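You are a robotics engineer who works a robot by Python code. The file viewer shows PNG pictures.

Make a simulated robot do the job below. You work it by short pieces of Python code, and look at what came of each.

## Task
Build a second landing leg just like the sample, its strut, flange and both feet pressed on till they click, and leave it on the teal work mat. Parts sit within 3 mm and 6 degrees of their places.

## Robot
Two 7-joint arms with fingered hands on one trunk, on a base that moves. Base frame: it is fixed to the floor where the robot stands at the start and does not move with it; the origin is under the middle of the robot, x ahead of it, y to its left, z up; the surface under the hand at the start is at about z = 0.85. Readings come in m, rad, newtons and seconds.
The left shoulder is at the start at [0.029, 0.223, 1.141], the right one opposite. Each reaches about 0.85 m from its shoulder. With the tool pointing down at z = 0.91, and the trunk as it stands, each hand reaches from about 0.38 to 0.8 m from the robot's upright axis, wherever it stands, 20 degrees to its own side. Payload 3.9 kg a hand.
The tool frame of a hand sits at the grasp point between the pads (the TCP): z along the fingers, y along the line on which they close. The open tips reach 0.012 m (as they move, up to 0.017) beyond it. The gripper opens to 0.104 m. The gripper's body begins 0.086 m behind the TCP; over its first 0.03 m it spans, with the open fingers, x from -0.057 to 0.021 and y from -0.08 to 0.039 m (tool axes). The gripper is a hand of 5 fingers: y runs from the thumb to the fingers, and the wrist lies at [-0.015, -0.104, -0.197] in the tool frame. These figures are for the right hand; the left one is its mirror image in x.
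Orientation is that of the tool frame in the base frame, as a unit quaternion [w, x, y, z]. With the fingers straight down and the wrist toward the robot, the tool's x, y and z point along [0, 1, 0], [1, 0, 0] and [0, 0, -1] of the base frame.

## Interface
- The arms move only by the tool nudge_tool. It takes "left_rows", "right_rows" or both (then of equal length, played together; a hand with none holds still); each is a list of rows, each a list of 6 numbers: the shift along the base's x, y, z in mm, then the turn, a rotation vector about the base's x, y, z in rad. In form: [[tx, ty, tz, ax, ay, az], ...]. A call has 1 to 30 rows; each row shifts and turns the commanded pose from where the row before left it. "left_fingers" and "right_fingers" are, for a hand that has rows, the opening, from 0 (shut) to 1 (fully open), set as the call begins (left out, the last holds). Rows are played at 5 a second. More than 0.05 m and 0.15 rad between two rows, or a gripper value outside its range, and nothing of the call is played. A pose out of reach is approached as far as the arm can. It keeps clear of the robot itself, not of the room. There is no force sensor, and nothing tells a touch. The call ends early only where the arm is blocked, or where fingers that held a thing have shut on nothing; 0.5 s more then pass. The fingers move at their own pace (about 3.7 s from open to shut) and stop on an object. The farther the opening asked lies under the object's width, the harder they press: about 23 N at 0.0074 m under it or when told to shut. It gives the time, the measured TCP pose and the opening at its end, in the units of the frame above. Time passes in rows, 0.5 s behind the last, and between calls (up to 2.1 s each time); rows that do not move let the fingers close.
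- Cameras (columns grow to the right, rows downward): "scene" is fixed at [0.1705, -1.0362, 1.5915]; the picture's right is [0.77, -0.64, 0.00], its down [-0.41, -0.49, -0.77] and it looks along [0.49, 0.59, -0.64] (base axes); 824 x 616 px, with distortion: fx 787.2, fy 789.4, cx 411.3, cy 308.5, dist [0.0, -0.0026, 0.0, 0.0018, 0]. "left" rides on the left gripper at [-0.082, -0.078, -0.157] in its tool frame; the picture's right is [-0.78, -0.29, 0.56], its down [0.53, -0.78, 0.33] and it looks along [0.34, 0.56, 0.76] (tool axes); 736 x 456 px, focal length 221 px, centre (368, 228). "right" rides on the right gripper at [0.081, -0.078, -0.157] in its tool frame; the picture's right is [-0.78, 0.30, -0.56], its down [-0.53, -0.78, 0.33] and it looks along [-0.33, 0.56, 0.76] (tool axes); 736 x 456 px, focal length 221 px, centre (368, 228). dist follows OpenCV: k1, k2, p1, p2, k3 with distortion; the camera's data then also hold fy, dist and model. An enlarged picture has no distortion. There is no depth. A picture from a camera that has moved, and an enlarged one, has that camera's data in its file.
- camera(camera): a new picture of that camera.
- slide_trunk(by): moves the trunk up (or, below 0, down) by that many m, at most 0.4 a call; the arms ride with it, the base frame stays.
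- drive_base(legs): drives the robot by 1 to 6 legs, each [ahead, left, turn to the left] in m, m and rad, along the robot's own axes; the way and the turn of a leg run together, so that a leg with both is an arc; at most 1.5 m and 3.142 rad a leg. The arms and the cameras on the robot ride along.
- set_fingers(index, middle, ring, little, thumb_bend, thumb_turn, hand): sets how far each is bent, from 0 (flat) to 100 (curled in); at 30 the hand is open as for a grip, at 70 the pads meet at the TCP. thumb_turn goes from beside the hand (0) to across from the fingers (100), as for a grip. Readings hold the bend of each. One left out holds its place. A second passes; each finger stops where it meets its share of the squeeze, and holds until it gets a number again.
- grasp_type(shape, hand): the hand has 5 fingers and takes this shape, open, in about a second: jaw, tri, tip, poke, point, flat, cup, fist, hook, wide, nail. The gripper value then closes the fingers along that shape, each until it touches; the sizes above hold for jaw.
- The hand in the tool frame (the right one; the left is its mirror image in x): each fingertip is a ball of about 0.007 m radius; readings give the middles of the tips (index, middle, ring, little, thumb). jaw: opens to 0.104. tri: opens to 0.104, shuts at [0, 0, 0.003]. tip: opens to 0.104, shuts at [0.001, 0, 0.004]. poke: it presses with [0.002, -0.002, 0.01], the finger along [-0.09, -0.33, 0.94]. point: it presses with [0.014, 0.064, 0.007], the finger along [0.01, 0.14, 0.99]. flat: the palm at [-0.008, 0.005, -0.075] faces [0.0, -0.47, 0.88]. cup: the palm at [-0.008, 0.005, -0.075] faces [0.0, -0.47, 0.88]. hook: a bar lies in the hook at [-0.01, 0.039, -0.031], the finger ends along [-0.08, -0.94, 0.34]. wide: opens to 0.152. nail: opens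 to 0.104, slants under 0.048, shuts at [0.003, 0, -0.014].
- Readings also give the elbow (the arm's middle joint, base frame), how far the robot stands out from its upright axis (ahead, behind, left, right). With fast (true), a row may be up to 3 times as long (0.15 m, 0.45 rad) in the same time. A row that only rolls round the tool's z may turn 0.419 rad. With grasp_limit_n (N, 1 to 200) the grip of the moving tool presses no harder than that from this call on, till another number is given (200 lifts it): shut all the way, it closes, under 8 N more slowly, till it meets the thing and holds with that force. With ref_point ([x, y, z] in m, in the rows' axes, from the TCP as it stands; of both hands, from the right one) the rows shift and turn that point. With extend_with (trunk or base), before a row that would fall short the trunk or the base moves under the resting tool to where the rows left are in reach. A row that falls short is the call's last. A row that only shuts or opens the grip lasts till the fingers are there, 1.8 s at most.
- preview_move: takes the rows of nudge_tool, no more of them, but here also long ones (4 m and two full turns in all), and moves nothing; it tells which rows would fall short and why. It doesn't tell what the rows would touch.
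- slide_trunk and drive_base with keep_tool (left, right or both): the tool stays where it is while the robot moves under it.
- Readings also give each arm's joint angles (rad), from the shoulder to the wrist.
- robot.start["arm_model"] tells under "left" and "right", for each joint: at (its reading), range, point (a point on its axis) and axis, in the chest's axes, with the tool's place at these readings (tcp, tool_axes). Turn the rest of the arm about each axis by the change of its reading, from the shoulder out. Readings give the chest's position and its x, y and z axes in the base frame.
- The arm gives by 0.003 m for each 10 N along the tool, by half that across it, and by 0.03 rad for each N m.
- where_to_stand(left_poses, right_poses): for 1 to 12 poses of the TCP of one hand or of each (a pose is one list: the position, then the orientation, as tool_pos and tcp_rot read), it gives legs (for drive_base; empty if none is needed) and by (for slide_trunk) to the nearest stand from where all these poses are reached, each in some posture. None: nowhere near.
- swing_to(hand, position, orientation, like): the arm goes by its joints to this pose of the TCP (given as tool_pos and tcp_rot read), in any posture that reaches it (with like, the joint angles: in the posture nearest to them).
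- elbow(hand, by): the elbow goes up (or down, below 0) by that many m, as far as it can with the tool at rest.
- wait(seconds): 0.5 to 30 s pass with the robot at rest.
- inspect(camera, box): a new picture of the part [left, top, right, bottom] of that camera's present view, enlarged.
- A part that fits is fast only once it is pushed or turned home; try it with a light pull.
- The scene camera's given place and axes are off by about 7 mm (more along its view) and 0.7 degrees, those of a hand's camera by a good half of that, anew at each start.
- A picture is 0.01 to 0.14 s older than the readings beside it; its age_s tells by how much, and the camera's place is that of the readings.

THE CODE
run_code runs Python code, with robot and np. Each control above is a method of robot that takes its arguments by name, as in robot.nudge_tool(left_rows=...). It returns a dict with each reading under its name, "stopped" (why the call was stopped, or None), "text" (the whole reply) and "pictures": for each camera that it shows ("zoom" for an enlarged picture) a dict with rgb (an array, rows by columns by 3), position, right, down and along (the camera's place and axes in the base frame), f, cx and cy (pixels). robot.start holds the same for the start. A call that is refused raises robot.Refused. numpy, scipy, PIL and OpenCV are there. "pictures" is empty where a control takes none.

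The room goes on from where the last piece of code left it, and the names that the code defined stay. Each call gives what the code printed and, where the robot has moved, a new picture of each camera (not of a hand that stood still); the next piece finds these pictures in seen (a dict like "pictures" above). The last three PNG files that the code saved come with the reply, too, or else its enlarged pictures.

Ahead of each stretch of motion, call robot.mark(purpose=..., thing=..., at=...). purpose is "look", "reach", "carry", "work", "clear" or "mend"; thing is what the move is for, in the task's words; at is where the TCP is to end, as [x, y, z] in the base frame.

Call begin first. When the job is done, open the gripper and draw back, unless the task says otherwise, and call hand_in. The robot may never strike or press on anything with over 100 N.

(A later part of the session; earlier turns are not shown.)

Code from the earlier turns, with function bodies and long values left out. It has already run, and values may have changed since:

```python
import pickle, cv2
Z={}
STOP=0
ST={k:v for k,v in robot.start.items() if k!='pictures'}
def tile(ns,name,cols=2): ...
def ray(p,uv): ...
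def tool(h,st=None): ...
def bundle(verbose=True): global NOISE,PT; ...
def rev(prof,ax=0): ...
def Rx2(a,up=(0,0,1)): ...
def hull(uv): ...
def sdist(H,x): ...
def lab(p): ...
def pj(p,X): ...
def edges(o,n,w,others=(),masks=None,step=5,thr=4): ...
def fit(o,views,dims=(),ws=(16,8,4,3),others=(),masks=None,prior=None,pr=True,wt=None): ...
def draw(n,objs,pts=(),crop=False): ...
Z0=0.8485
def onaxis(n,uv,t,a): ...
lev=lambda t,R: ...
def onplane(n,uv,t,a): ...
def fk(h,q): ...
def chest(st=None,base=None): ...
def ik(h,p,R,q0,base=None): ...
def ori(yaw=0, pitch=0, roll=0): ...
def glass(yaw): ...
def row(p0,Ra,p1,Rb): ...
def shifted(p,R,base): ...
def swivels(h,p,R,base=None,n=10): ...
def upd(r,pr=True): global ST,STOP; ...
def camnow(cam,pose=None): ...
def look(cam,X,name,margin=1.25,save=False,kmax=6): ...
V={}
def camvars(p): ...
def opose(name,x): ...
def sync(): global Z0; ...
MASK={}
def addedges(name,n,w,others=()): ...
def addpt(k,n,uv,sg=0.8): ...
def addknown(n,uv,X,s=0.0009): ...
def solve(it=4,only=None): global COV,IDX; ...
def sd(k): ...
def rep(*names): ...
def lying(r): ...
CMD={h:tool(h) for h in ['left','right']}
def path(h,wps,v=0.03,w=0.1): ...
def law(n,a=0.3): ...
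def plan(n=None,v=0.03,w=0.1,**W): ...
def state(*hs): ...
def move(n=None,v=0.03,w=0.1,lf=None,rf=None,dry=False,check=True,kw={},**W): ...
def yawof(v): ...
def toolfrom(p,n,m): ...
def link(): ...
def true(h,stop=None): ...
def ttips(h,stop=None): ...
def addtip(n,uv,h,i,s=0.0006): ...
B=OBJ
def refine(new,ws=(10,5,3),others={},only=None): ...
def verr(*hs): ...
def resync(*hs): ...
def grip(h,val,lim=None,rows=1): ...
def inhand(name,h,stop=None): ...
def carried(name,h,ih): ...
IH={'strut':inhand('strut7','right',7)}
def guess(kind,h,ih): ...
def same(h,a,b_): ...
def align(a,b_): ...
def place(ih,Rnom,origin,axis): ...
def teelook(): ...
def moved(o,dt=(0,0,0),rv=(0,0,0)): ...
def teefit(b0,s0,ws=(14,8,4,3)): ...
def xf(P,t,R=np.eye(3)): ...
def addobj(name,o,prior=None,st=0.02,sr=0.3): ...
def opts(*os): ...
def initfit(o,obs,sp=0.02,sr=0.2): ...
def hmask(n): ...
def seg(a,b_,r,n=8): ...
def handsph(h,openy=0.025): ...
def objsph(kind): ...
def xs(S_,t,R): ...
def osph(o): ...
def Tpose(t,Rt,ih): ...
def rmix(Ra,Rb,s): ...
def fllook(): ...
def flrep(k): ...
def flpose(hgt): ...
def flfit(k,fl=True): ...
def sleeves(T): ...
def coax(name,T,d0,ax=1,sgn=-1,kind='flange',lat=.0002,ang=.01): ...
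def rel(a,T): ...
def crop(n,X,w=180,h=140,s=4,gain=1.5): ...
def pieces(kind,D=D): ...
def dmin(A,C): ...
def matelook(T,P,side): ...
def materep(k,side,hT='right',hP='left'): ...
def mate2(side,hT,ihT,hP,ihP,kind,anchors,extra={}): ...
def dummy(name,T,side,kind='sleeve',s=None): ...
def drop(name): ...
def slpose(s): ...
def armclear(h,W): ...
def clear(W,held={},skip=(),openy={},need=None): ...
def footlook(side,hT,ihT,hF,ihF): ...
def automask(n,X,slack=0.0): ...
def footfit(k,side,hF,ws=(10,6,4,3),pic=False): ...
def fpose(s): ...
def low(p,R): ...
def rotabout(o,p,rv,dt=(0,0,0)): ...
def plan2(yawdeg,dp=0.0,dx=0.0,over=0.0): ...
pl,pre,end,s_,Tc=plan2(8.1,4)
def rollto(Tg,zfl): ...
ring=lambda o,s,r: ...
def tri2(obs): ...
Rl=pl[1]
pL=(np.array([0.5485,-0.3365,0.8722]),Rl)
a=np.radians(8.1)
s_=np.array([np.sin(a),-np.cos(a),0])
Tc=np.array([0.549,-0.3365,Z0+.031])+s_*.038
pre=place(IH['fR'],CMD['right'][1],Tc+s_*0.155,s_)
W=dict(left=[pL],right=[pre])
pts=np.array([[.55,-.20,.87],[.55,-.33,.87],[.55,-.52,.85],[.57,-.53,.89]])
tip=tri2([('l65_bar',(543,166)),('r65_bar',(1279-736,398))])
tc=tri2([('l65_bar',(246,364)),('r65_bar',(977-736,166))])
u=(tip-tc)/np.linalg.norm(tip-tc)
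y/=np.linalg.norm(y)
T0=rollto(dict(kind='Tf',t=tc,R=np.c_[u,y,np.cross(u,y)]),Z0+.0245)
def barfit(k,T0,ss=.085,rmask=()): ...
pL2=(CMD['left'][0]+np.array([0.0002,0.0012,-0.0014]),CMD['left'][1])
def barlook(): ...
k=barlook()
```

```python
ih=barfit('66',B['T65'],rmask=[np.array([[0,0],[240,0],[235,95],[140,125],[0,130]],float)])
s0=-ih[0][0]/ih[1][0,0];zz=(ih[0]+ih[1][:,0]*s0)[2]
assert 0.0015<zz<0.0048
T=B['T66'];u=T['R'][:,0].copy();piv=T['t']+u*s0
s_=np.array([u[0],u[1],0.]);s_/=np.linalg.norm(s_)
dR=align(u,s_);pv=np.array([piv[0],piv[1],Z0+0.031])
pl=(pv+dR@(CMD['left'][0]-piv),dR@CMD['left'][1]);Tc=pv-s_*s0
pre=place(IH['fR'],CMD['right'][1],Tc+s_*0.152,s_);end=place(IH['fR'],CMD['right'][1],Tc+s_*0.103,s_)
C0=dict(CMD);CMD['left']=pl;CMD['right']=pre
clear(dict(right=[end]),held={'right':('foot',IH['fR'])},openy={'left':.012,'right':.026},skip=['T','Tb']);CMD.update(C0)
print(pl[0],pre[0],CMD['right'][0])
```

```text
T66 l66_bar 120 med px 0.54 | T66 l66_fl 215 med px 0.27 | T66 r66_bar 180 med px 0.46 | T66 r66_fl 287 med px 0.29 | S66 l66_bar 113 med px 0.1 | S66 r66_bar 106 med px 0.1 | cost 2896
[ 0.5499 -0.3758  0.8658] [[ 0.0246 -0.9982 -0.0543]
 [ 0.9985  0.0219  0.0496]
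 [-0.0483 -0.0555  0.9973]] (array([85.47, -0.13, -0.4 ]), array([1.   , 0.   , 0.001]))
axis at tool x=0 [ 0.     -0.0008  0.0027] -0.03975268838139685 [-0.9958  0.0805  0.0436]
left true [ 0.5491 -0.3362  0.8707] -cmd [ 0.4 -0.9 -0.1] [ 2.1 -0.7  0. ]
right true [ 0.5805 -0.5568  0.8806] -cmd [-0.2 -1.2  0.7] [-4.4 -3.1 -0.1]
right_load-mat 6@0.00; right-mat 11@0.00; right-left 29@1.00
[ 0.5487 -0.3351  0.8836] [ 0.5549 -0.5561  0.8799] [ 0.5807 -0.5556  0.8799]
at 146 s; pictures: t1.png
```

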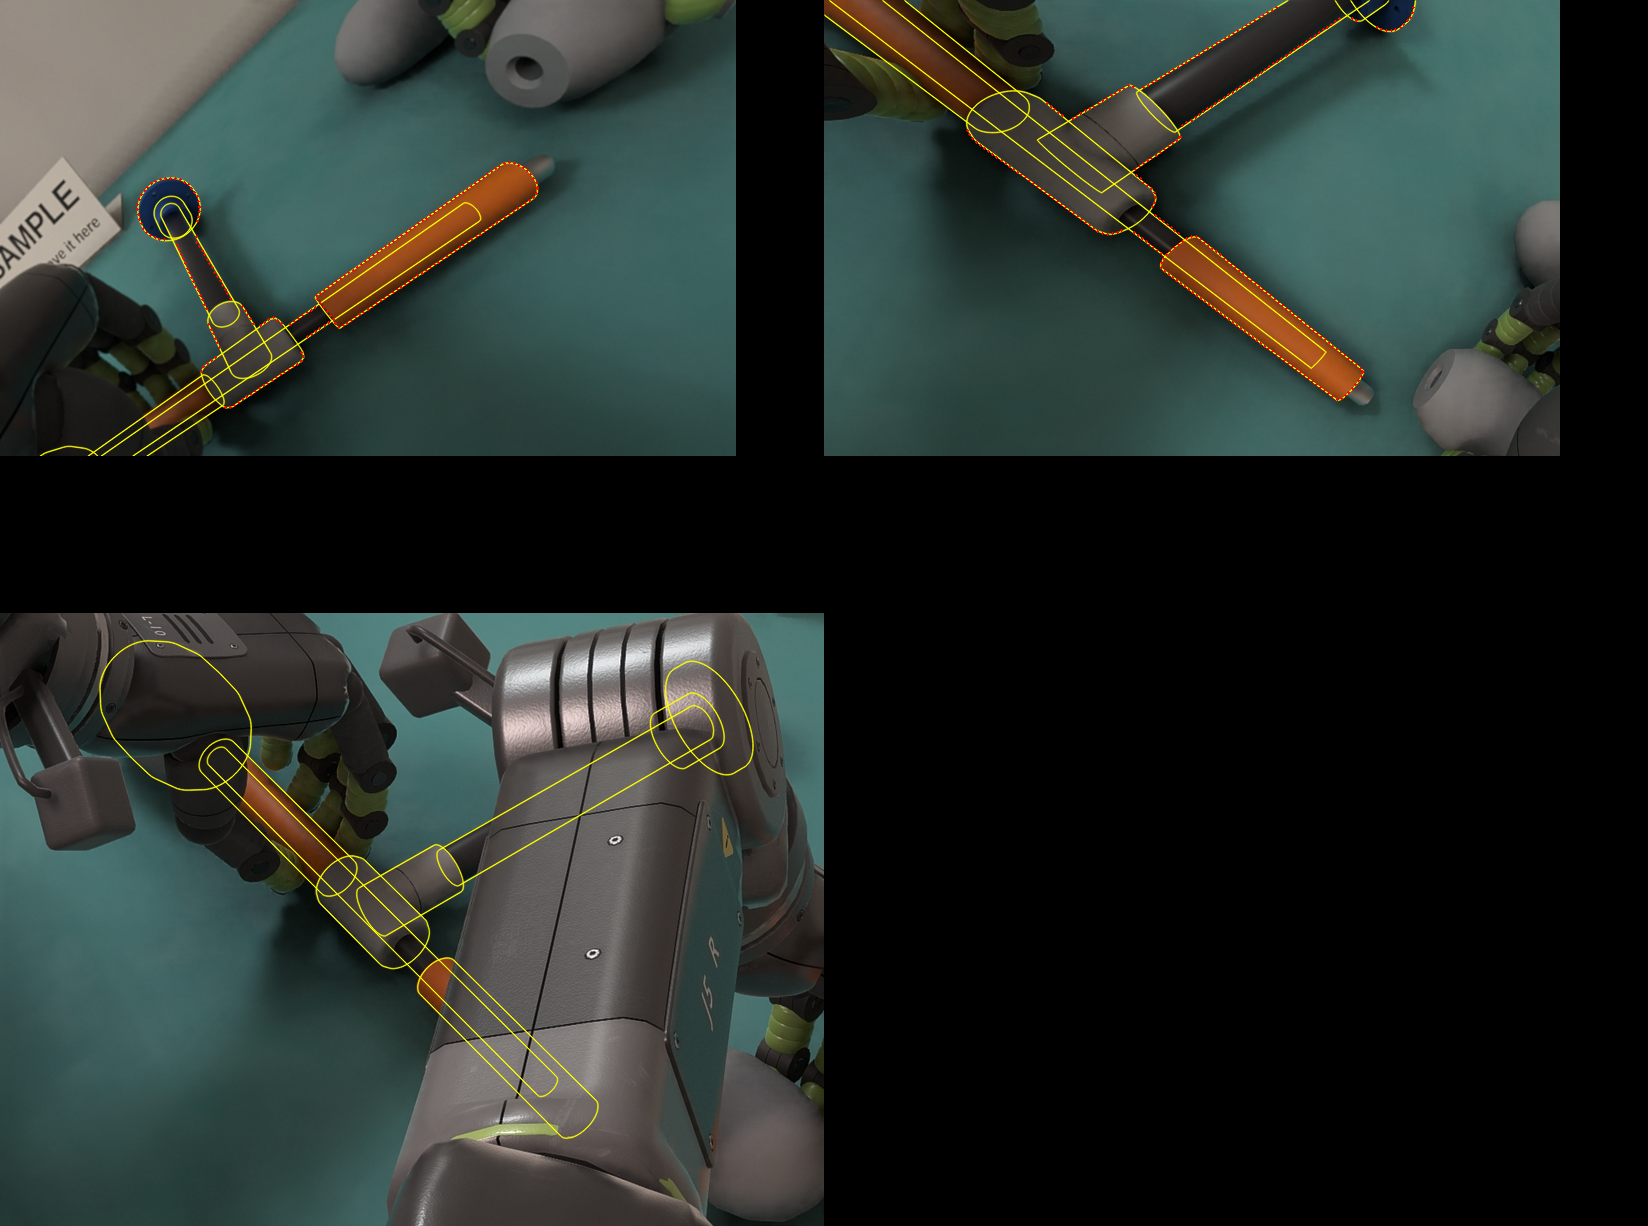

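```python
pre=place(IH['fR'],CMD['right'][1],Tc+s_*0.154,s_)
IH['TL']=ih
robot.mark(purpose='carry',thing='second foot onto the right pin',at=[float(x) for x in pre[0]])
move(n=5,left=[pl],right=[pre])
Tg=rollto(guess('Tf','left',IH['TL']),Z0+0.0245);t_,R_=tool('left');IH['TL']=(R_.T@(Tg['t']-t_),R_.T@Tg['R'])
k=footlook(1,'left',IH['TL'],'right',IH['fR']);coax('S'+k,'T'+k,.0855,ax=0,sgn=1,kind='sleeve',lat=.0007,ang=.004);sync()
tile([draw(c+k+e,[B['T'+k],B['P'+k],B['S'+k]]) for e in ['_m','_T','_fl'] for c in 'lr'],'t1')
```

```text
left p [ 0.5475 -0.3358  0.8836] err mm [-1.2 -0.7  0. ] rot mrad [ 2.  1. -2.] w 0.0107 bend [66.0, 67.0, 69.0, 70.0, 64.0, 100.0] elb [0.4146, -0.0099, 1.1121] q [1.218, 0.452, -1.742, 1.965, 0.271, -1.473, 1.742]
right p [ 0.554  -0.5594  0.8788] err mm [-0.9 -1.3 -1.1] rot mrad [ 0. -3. -7.] w 0.0377 bend [55.0, 55.0, 57.0, 60.0, 55.0, 100.0] elb [0.2876, -0.7906, 1.1309] q [1.187, 0.787, -1.44, 1.756, 0.934, -1.208, 0.899]
at 147 s; pictures: scene, right, left, t1.png
```

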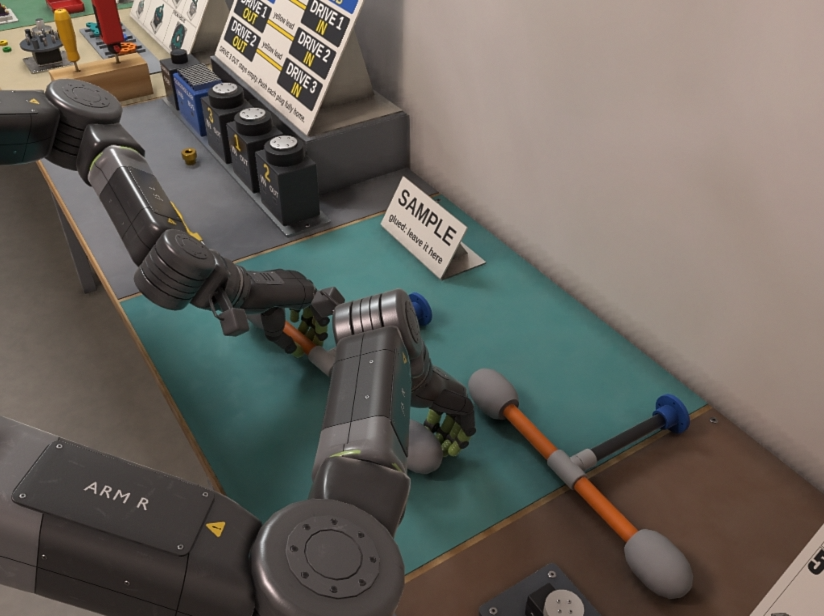

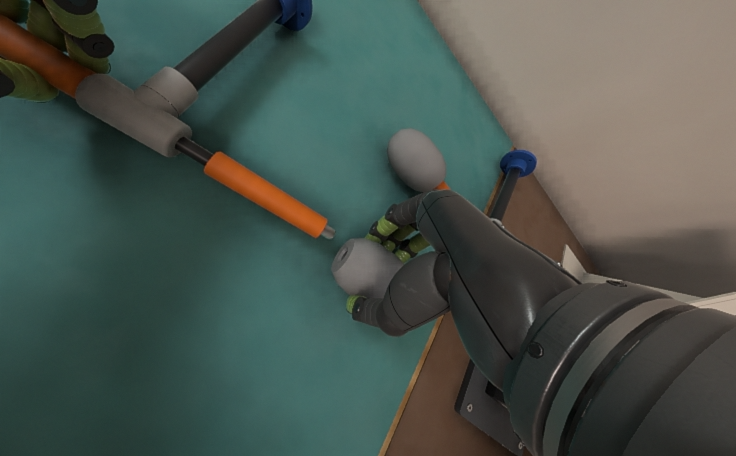

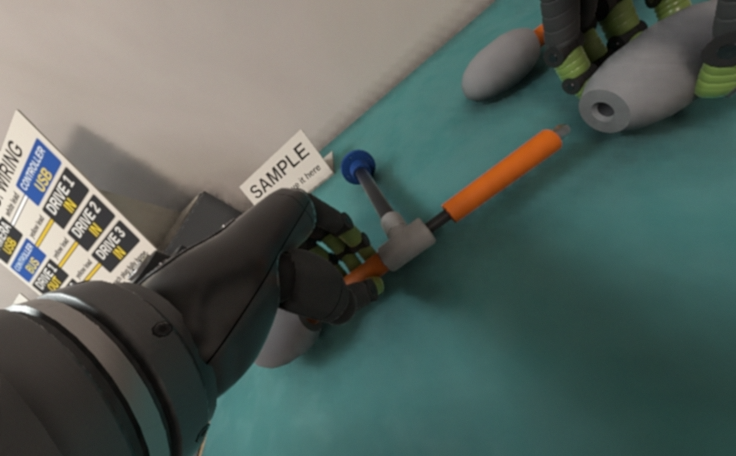

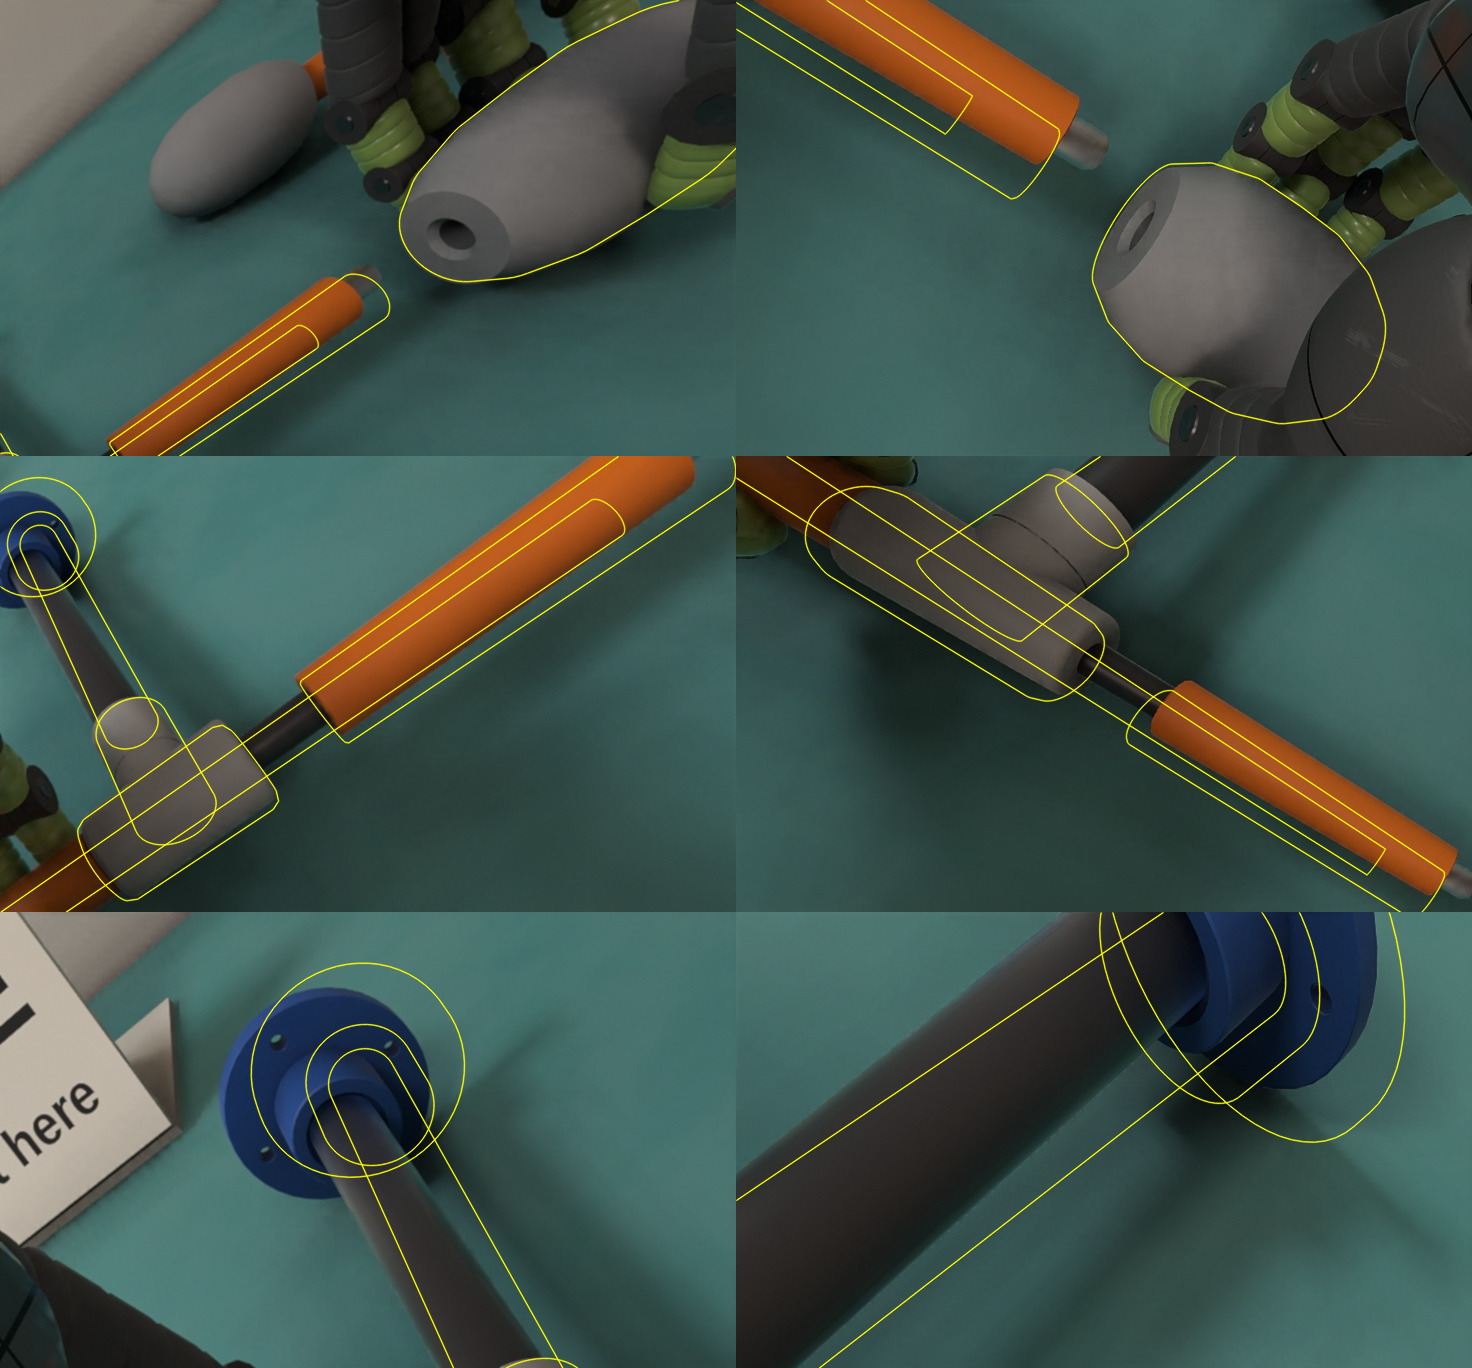

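```python
T=B['T'+k];T0=rotabout(T,T['t']-T['R'][:,0]*.04,[0,0,np.radians(3.3)],(0,-0.001,0))
addobj('T'+k,T0);sync();coax('S'+k,'T'+k,.0855,ax=0,sgn=1,kind='sleeve',lat=.0007,ang=.004);sync()
ihF=footfit(k,1,'right',ws=(16,12,8,6,4,3))
def rep(k):
    T=B['T'+k];P=B['P'+k];ih=inhand('T'+k,'left');s0=-ih[0][0]/ih[1][0,0];print('axis at tool x=0',ih[0]+ih[1][:,0]*s0,s0,ih[1][:,0])
    for c in ['left','right']: look(c,np.array(ring(P,0,.014)+ring(T,.125,.010)),c[0]+k+'_h',1.1)
    ims=[]
    for c in 'lr':
        n=c+k+'_h';im=Z[n]['rgb'].copy()
        for o,s,r_,col in [(P,0,.0073,(255,255,0)),(P,0,.01634,(255,255,0)),(T,.1395,.00475,(255,0,255))]:
            X=np.array([o['t']+o['R']@np.array([s,r_*np.cos(a),r_*np.sin(a)]) for a in np.linspace(0,2*np.pi,24,endpoint=False)])
            for q in pj(Z[n],X): cv2.circle(im,(int(round(q[0])),int(round(q[1]))),1,col,-1)
        ims.append(im)
    tile([draw(n%k,[T,P,B['S'+k]]) for n in ['l%s_m','r%s_m']]+ims,'t1');return ih
IH['TL']=rep(k)
```

```text
T67 l67_T 201 med px 0.4 | T67 l67_fl 194 med px 0.29 | T67 r67_T 177 med px 0.42 | T67 r67_fl 237 med px 0.31 | S67 l67_T 171 med px 0.15 | S67 r67_T 153 med px 0.13 | P67 l67_m 124 med px 0.43 | P67 r67_m 92 med px 0.4 | P67 s67_m 78 med px 0.38 | cost 3012
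T [ 0.5522 -0.3761  0.8786] [ 0.0795 -0.9965 -0.0262] [ 0.9963  0.0802 -0.0296]
mouth in T frame [153.87 -11.85   5.44] axis [ 0.998 -0.049  0.041]
left true [ 0.5489 -0.3359  0.8829] -cmd [ 0.2 -0.8 -0.7] [ 0.8  0.2 -2.7]
right true [ 0.5545 -0.5585  0.8791] -cmd [-0.4 -0.4 -0.8] [-0.2 -1.9 -2.4]
P in hand [ 0.0281 -0.0008 -0.0015] [-0.9999 -0.0158  0.0012]
sleeve (array([85.4 ,  0.07, -0.41]), array([ 1.   , -0.003, -0.001]))
axis at tool x=0 [ 0.     -0.0006  0.0032] -0.04019473423810493 [-0.988   0.1306  0.0824]
at 147 s; pictures: t1.png
```

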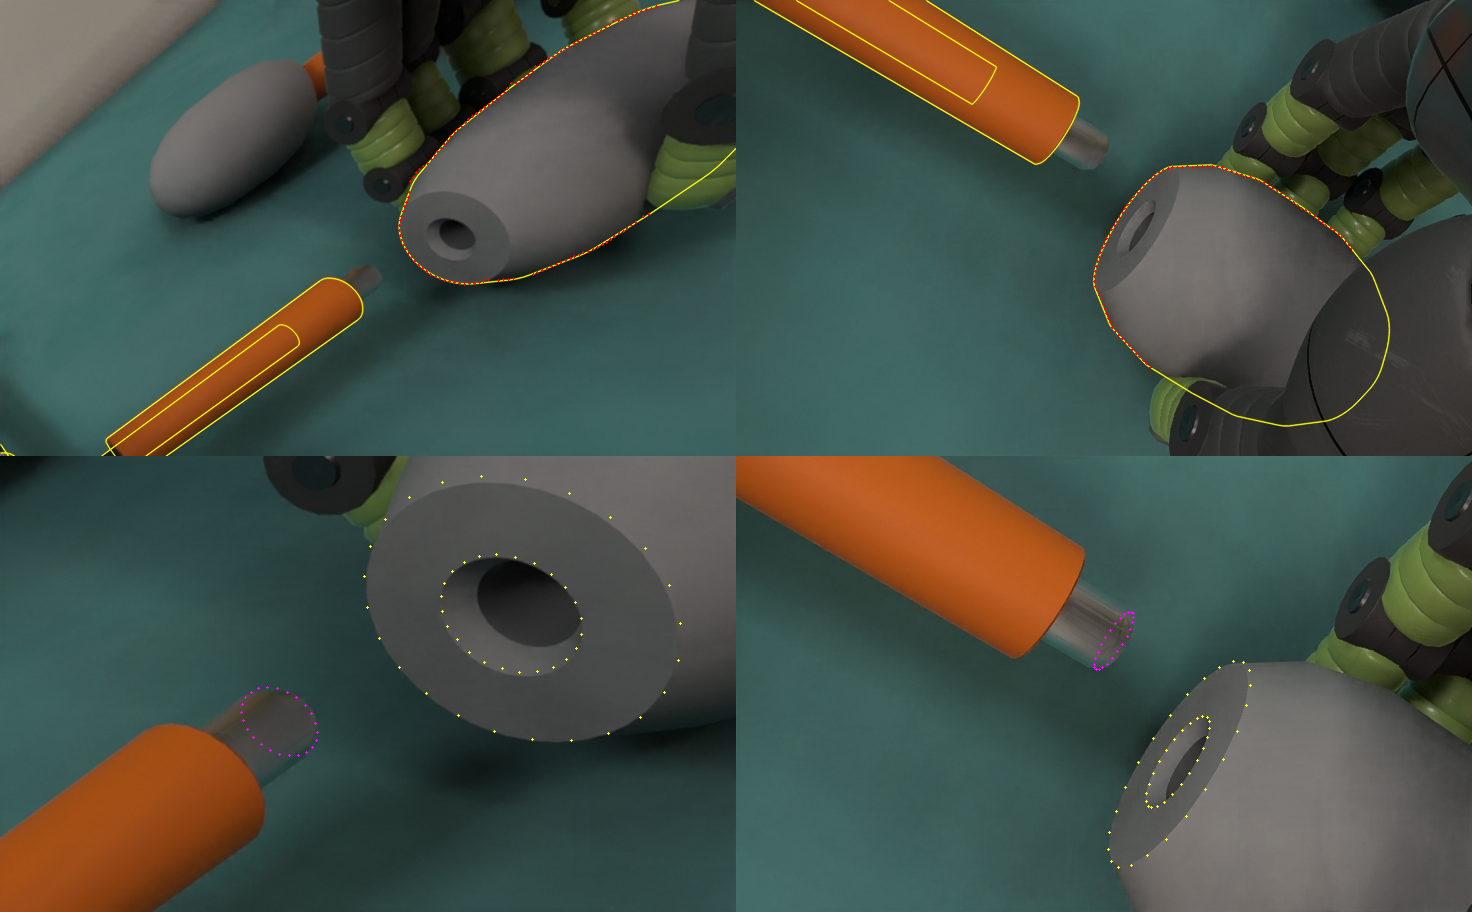

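```python
IH['fR']=ihF
T=B['T'+k];u=T['R'][:,0].copy();piv=T['t']-u*.040
s_=np.array([u[0],u[1],0.004]);s_/=np.linalg.norm(s_)
dR=align(u,s_);pv=piv+[0,0,0.001]
pl=(pv+dR@(CMD['left'][0]-piv),dR@CMD['left'][1]);Tc=pv+s_*.040
W=dict(left=[pl],right=[place(IH['fR'],CMD['right'][1],Tc+s_*s,s_) for s in (.151,.1465)])
robot.mark(purpose='carry',thing='second foot onto the right pin',at=[float(x) for x in W['right'][-1][0]])
move(n=5,**W)
def meas(ss=.0855):
    Tg=rollto(guess('Tf','left',IH['TL']),Z0+0.0240);t_,R_=tool('left');ihT=(R_.T@(Tg['t']-t_),R_.T@Tg['R'])
    k=footlook(1,'left',ihT,'right',IH['fR']);sync();coax('S'+k,'T'+k,ss,ax=0,sgn=1,kind='sleeve',lat=.0007,ang=.004);sync()
    ihF=footfit(k,1,'right',ws=(16,12,8,6,4,3));ihT=rep(k);return k,ihT,ihF
k,ihT,ihF=meas()
```

```text
left p [ 0.5497 -0.3355  0.8843] err mm [ 1.  -0.5 -0.2] rot mrad [ 3.  3. -4.] w 0.0107 bend [66.0, 67.0, 69.0, 70.0, 64.0, 100.0] elb [0.415, -0.0034, 1.113] q [1.211, 0.468, -1.733, 1.974, 0.258, -1.452, 1.756]
right p [ 0.5686 -0.5509  0.8796] err mm [ 1.7 -0.9 -0.2] rot mrad [-4. -2.  4.] w 0.0377 bend [55.0, 55.0, 57.0, 60.0, 55.0, 100.0] elb [0.3014, -0.7807, 1.1297] q [1.196, 0.75, -1.433, 1.696, 0.965, -1.182, 0.824]
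T68 l68_T 206 med px 0.37 | T68 l68_fl 198 med px 0.26 | T68 r68_T 191 med px 0.37 | T68 r68_fl 251 med px 0.23 | S68 l68_T 171 med px 0.17 | S68 r68_T 150 med px 0.2 | P68 l68_m 109 med px 0.47 | P68 r68_m 96 med px 0.37 | P68 s68_m 68 med px 0.47 | cost 3098
T [ 0.5528 -0.3761  0.8814] [ 0.0879 -0.9961 -0.0006] [ 0.995   0.0879 -0.0485]
mouth in T frame [147.15  -0.08  -0.19] axis [ 1.    -0.014  0.005]
left true [ 0.5493 -0.3358  0.8843] -cmd [ 0.7 -0.8 -0.2] [ 1.3  2.7 -2.5]
right true [ 0.5685 -0.5506  0.8802] -cmd [ 1.5 -0.6  0.4] [-3.8 -2.4  1.9]
P in hand [ 0.0281 -0.0003 -0.001 ] [-0.9998 -0.0215  0.0058]
sleeve (array([85.43,  0.14, -0.44]), array([ 1.   , -0.003, -0.001]))
axis at tool x=0 [ 0.     -0.0007  0.0028] -0.040286471010725446 [-0.9865  0.1378  0.0879]
at 148 s; pictures: scene, right, t1.png
```

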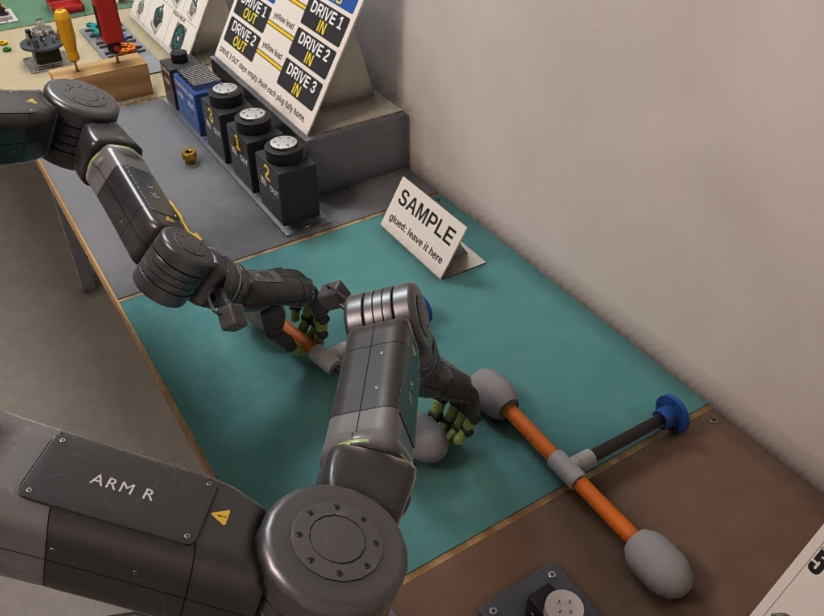

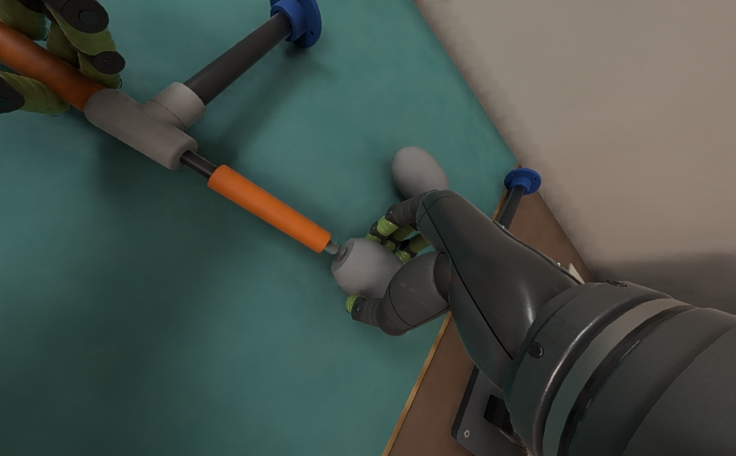

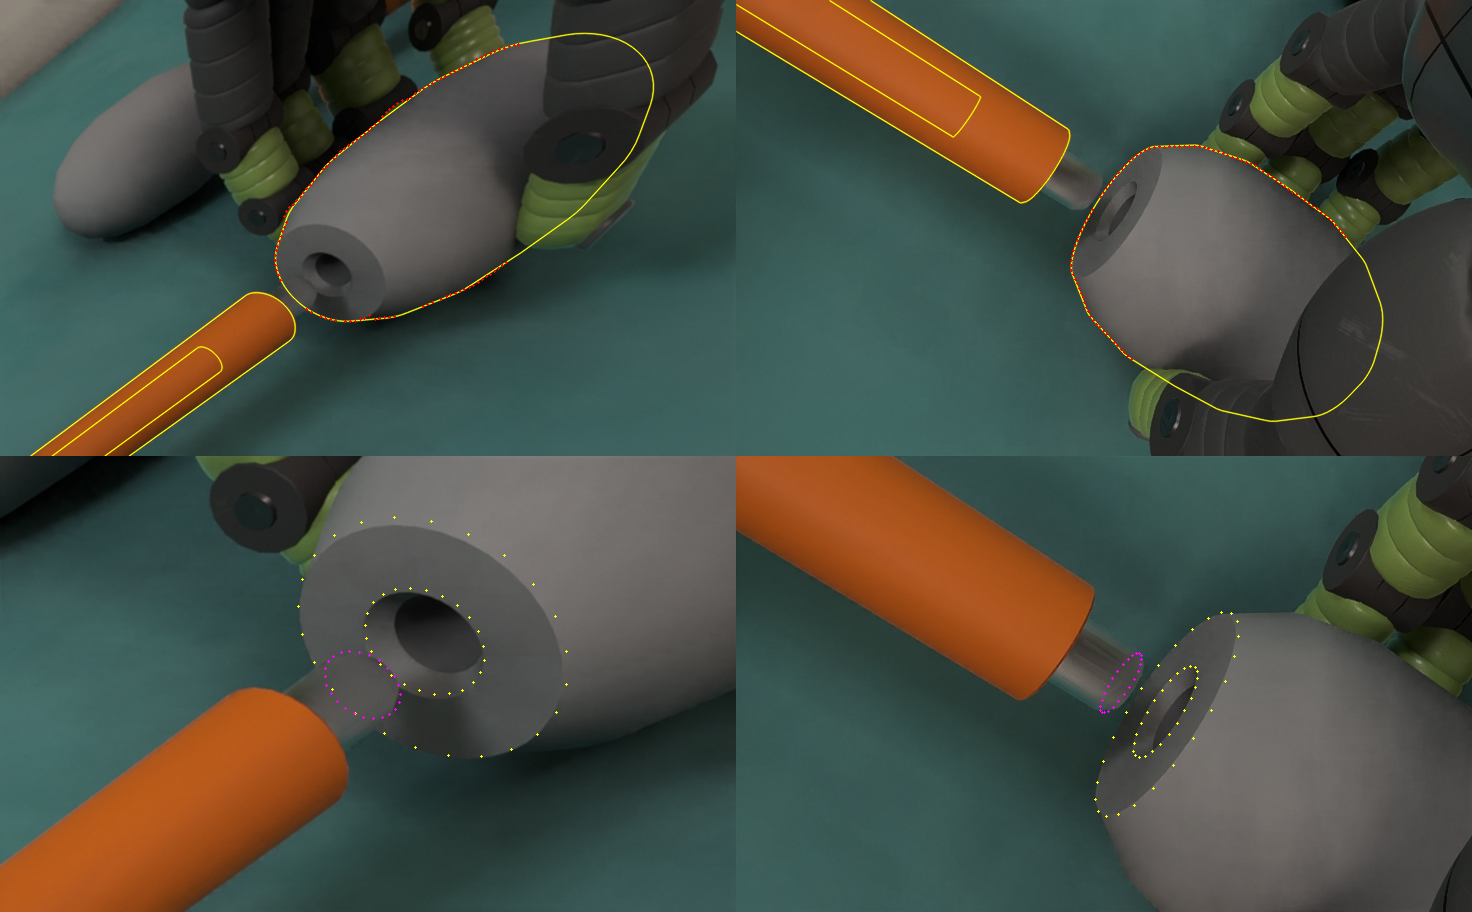

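```python
IH['TL']=ihT;IH['fR']=ihF
T=B['T'+k];u=T['R'][:,0].copy()
W=dict(right=[place(IH['fR'],CMD['right'][1],T['t']+u*s+np.array(o),u) for s,o in ((.141,[-0.0007,0,0.0002]),(.1325,[-0.0004,0,0.0003]))])
print(CMD['right'][0],W['right'][0][0],W['right'][1][0])
robot.mark(purpose='work',thing='press the second foot onto the right pin',at=[float(x) for x in W['right'][-1][0]])
move(n=6,**W)
k,ihT,ihF=meas()
```

```text
[ 0.5669 -0.55    0.8798] [ 0.5677 -0.5445  0.8805] [ 0.5672 -0.536   0.8806]
right p [ 0.5671 -0.5363  0.8805] err mm [-0.1 -0.3 -0.1] rot mrad [-6. -1. -6.] w 0.0377 bend [55.0, 55.0, 57.0, 60.0, 55.0, 100.0] elb [0.3017, -0.7751, 1.1311] q [1.194, 0.723, -1.433, 1.7, 0.955, -1.197, 0.841]
T69 l69_T 207 med px 0.38 | T69 l69_fl 204 med px 0.27 | T69 r69_T 183 med px 0.35 | T69 r69_fl 244 med px 0.3 | S69 l69_T 162 med px 0.14 | S69 r69_T 138 med px 0.19 | P69 l69_m 106 med px 0.39 | P69 r69_m 91 med px 0.57 | P69 s69_m 68 med px 0.41 | cost 3184
T [ 0.5524 -0.376   0.881 ] [ 0.086  -0.9963 -0.0016] [ 0.9953  0.0859 -0.0441]
mouth in T frame [133.66   0.27   0.67] axis [ 1.    -0.007  0.007]
left true [ 0.5492 -0.3359  0.8844] -cmd [ 0.5 -0.9 -0.1] [ 1.1  2.6 -3. ]
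right true [ 0.5673 -0.5369  0.8803] -cmd [ 0.  -0.9 -0.2] [-5.6 -1.8 -6.1]
P in hand [ 0.028  -0.0004 -0.0012] [-0.9997 -0.0247  0.0054]
sleeve (array([85.41,  0.05, -0.34]), array([ 1.   , -0.003, -0.001]))
axis at tool x=0 [ 0.     -0.0009  0.0033] -0.039999757636645636 [-0.9867  0.1361  0.0888]
at 150 s; pictures: scene, right, t1.png
```

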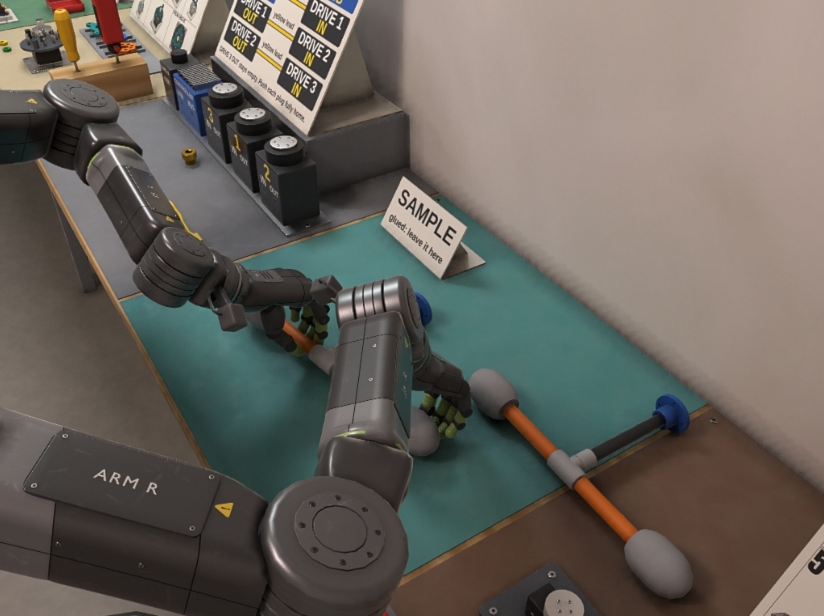

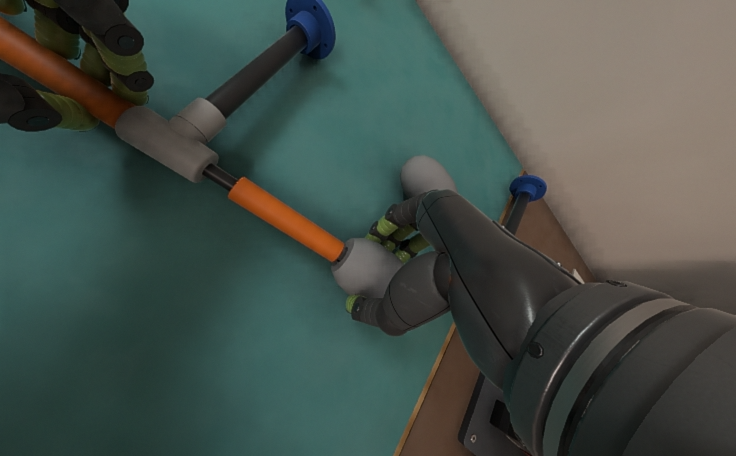

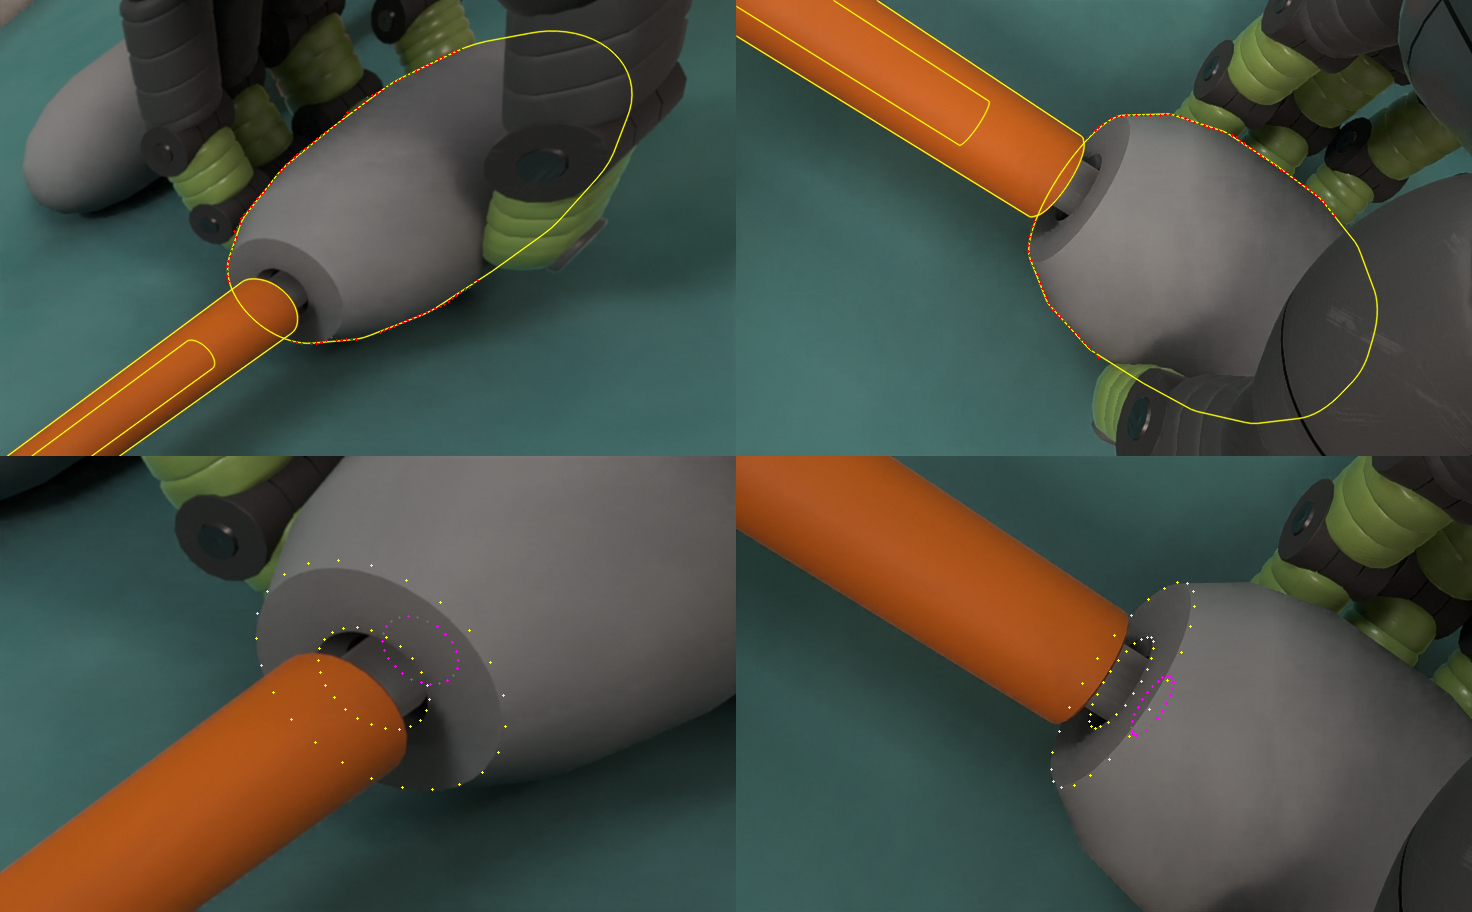

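```python
IH['TL']=ihT;IH['fR']=ihF
T=B['T'+k];u=T['R'][:,0].copy()
W=dict(right=[(CMD['right'][0]-u*.0225,CMD['right'][1])])
robot.mark(purpose='work',thing='press the second foot onto the right pin',at=[float(x) for x in W['right'][-1][0]])
move(n=7,**W);state('left')
k,ihT,ihF=meas(.068)
```

```text
right p [ 0.567  -0.5139  0.8806] err mm [ 1.7 -0.3 -0. ] rot mrad [-6. -1. -3.] w 0.0379 bend [55.0, 55.0, 57.0, 60.0, 55.0, 100.0] elb [0.3144, -0.7673, 1.1275] q [1.206, 0.674, -1.456, 1.703, 0.935, -1.216, 0.897]
left p [ 0.5497 -0.335   0.8841] err mm [ 1.   0.  -0.4] rot mrad [ 4.  1. -1.] w 0.01 bend [66.0, 67.0, 70.0, 70.0, 64.0, 100.0] elb [0.415, -0.0034, 1.113] q [1.21, 0.469, -1.735, 1.974, 0.258, -1.45, 1.756]
T70 l70_T 179 med px 0.37 | T70 l70_fl 200 med px 0.27 | T70 r70_T 146 med px 0.34 | T70 r70_fl 240 med px 0.44 | S70 l70_T 163 med px 0.16 | S70 r70_T 144 med px 0.14 | P70 l70_m 99 med px 0.47 | P70 r70_m 108 med px 0.71 | P70 s70_m 50 med px 0.28 | cost 3282
T [ 0.5529 -0.3747  0.8807] [ 0.0895 -0.996   0.0047] [ 0.995   0.0892 -0.0451]
mouth in T frame [111.76   0.43   0.24] axis [ 1.    -0.017  0.011]
left true [ 0.5495 -0.3352  0.8841] -cmd [ 0.8 -0.1 -0.4] [ 1.8  2.4 -1.5]
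right true [ 0.566  -0.5136  0.8805] -cmd [ 0.7  0.  -0.2] [-3.8 -1.8 -4.4]
P in hand [ 0.0277 -0.     -0.0012] [-0.9994 -0.0342 -0.0045]
sleeve (array([67.9 ,  0.03, -0.27]), array([ 1.   , -0.003, -0.   ]))
axis at tool x=0 [ 0.     -0.0009  0.0034] -0.03947993331394879 [-0.9868  0.1396  0.0823]
at 152 s; pictures: scene, right, t1.png
```

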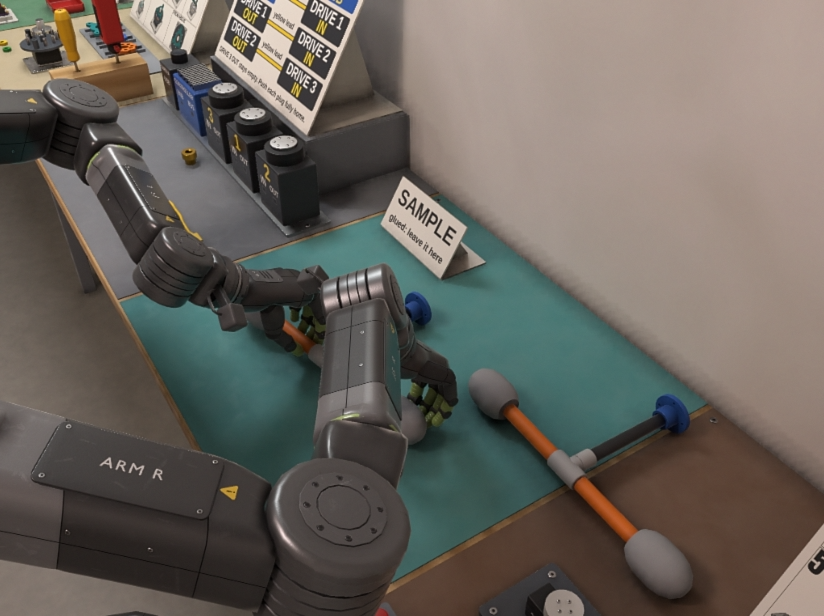

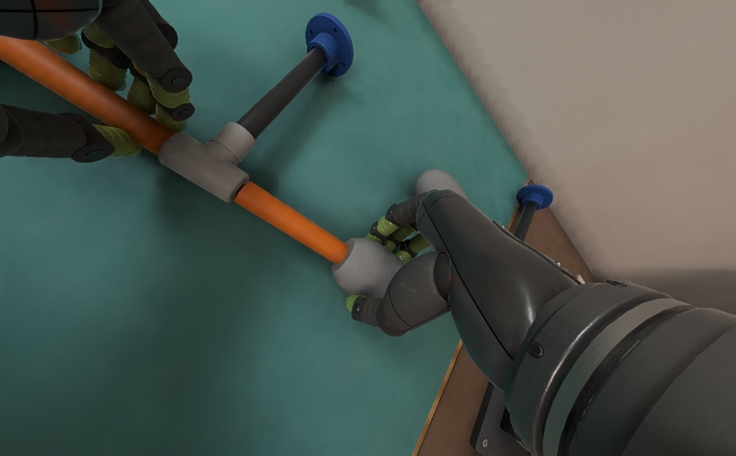

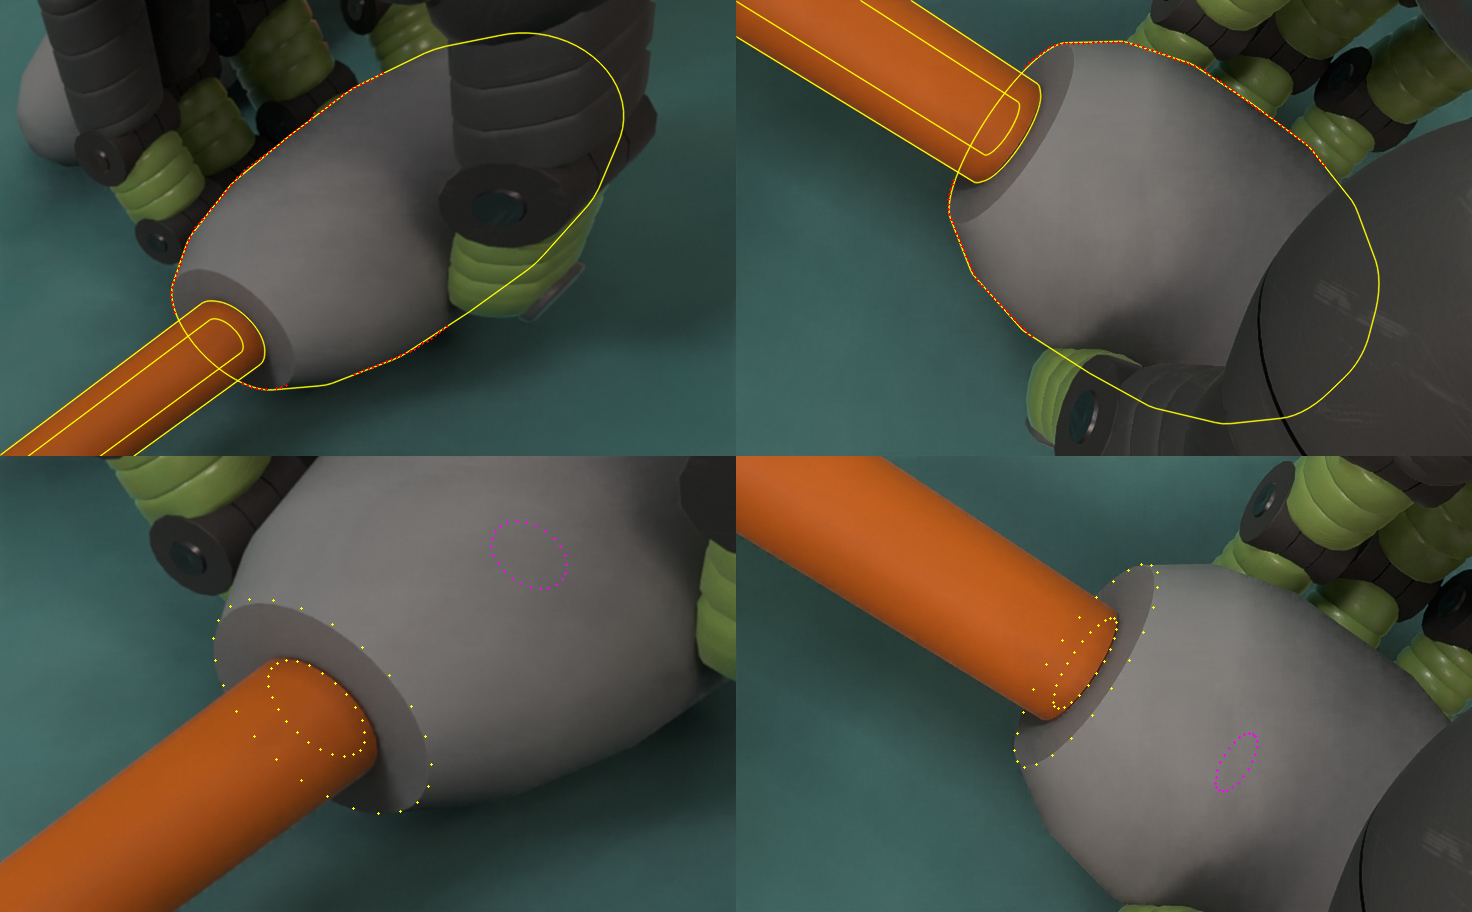

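```python
IH['TL']=ihT;IH['fR']=ihF
T=B['T'+k];u=T['R'][:,0].copy()
CP0=CMD['right']
W=dict(right=[(CMD['right'][0]-u*.010,CMD['right'][1])])
clear(W,openy={'left':.012,'right':.026},skip=['T','Tb'],need=0.008)
robot.mark(purpose='work',thing='press the second foot till it clicks',at=[float(x) for x in W['right'][-1][0]])
move(n=6,**W);state('left')
k,ihT,ihF=meas(.067)
```

```text
right-mat 12@1.00; right-left 35@1.00; right-sample 40@0.00
right p [ 0.5663 -0.509   0.8788] err mm [ 1.9 -5.4 -1.8] rot mrad [ -7.  -1. -11.] w 0.0374 bend [55.0, 55.0, 56.0, 60.0, 57.0, 100.0] elb [0.3174, -0.7576, 1.1272] q [1.204, 0.66, -1.456, 1.705, 0.925, -1.232, 0.916]
left p [ 0.5492 -0.3333  0.8829] err mm [ 0.5  1.7 -1.6] rot mrad [3. 1. 3.] w 0.0099 bend [66.0, 67.0, 70.0, 70.0, 64.0, 100.0] elb [0.4177, -0.0027, 1.1117] q [1.21, 0.473, -1.735, 1.974, 0.258, -1.454, 1.756]
T71 l71_T 175 med px 0.38 | T71 l71_fl 198 med px 0.3 | T71 r71_T 144 med px 0.32 | T71 r71_fl 234 med px 0.42 | S71 l71_T 162 med px 0.18 | S71 r71_T 144 med px 0.16 | P71 l71_m 100 med px 0.57 | P71 r71_m 110 med px 0.77 | P71 s71_m 57 med px 0.39 | cost 3380
T [ 0.5529 -0.3712  0.88  ] [ 0.087  -0.9962  0.0062] [ 0.9954  0.0867 -0.0417]
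mouth in T frame [110.58   0.13   0.19] axis [ 1.    -0.009  0.006]
left true [ 0.5498 -0.3328  0.8833] -cmd [ 1.1  2.2 -1.2] [3.6 2.3 3.7]
right true [ 0.5656 -0.508   0.8794] -cmd [ 1.2 -4.4 -1.2] [ -8.1  -2.1 -10.5]
P in hand [ 0.0268 -0.0007 -0.0016] [-0.9998 -0.0222  0.0008]
sleeve (array([66.87,  0.05, -0.38]), array([ 1.   , -0.   ,  0.001]))
axis at tool x=0 [ 0.     -0.001   0.0034] -0.038332686051410866 [-0.9881  0.1328  0.0776]
at 153 s; pictures: scene, right, t1.png
```

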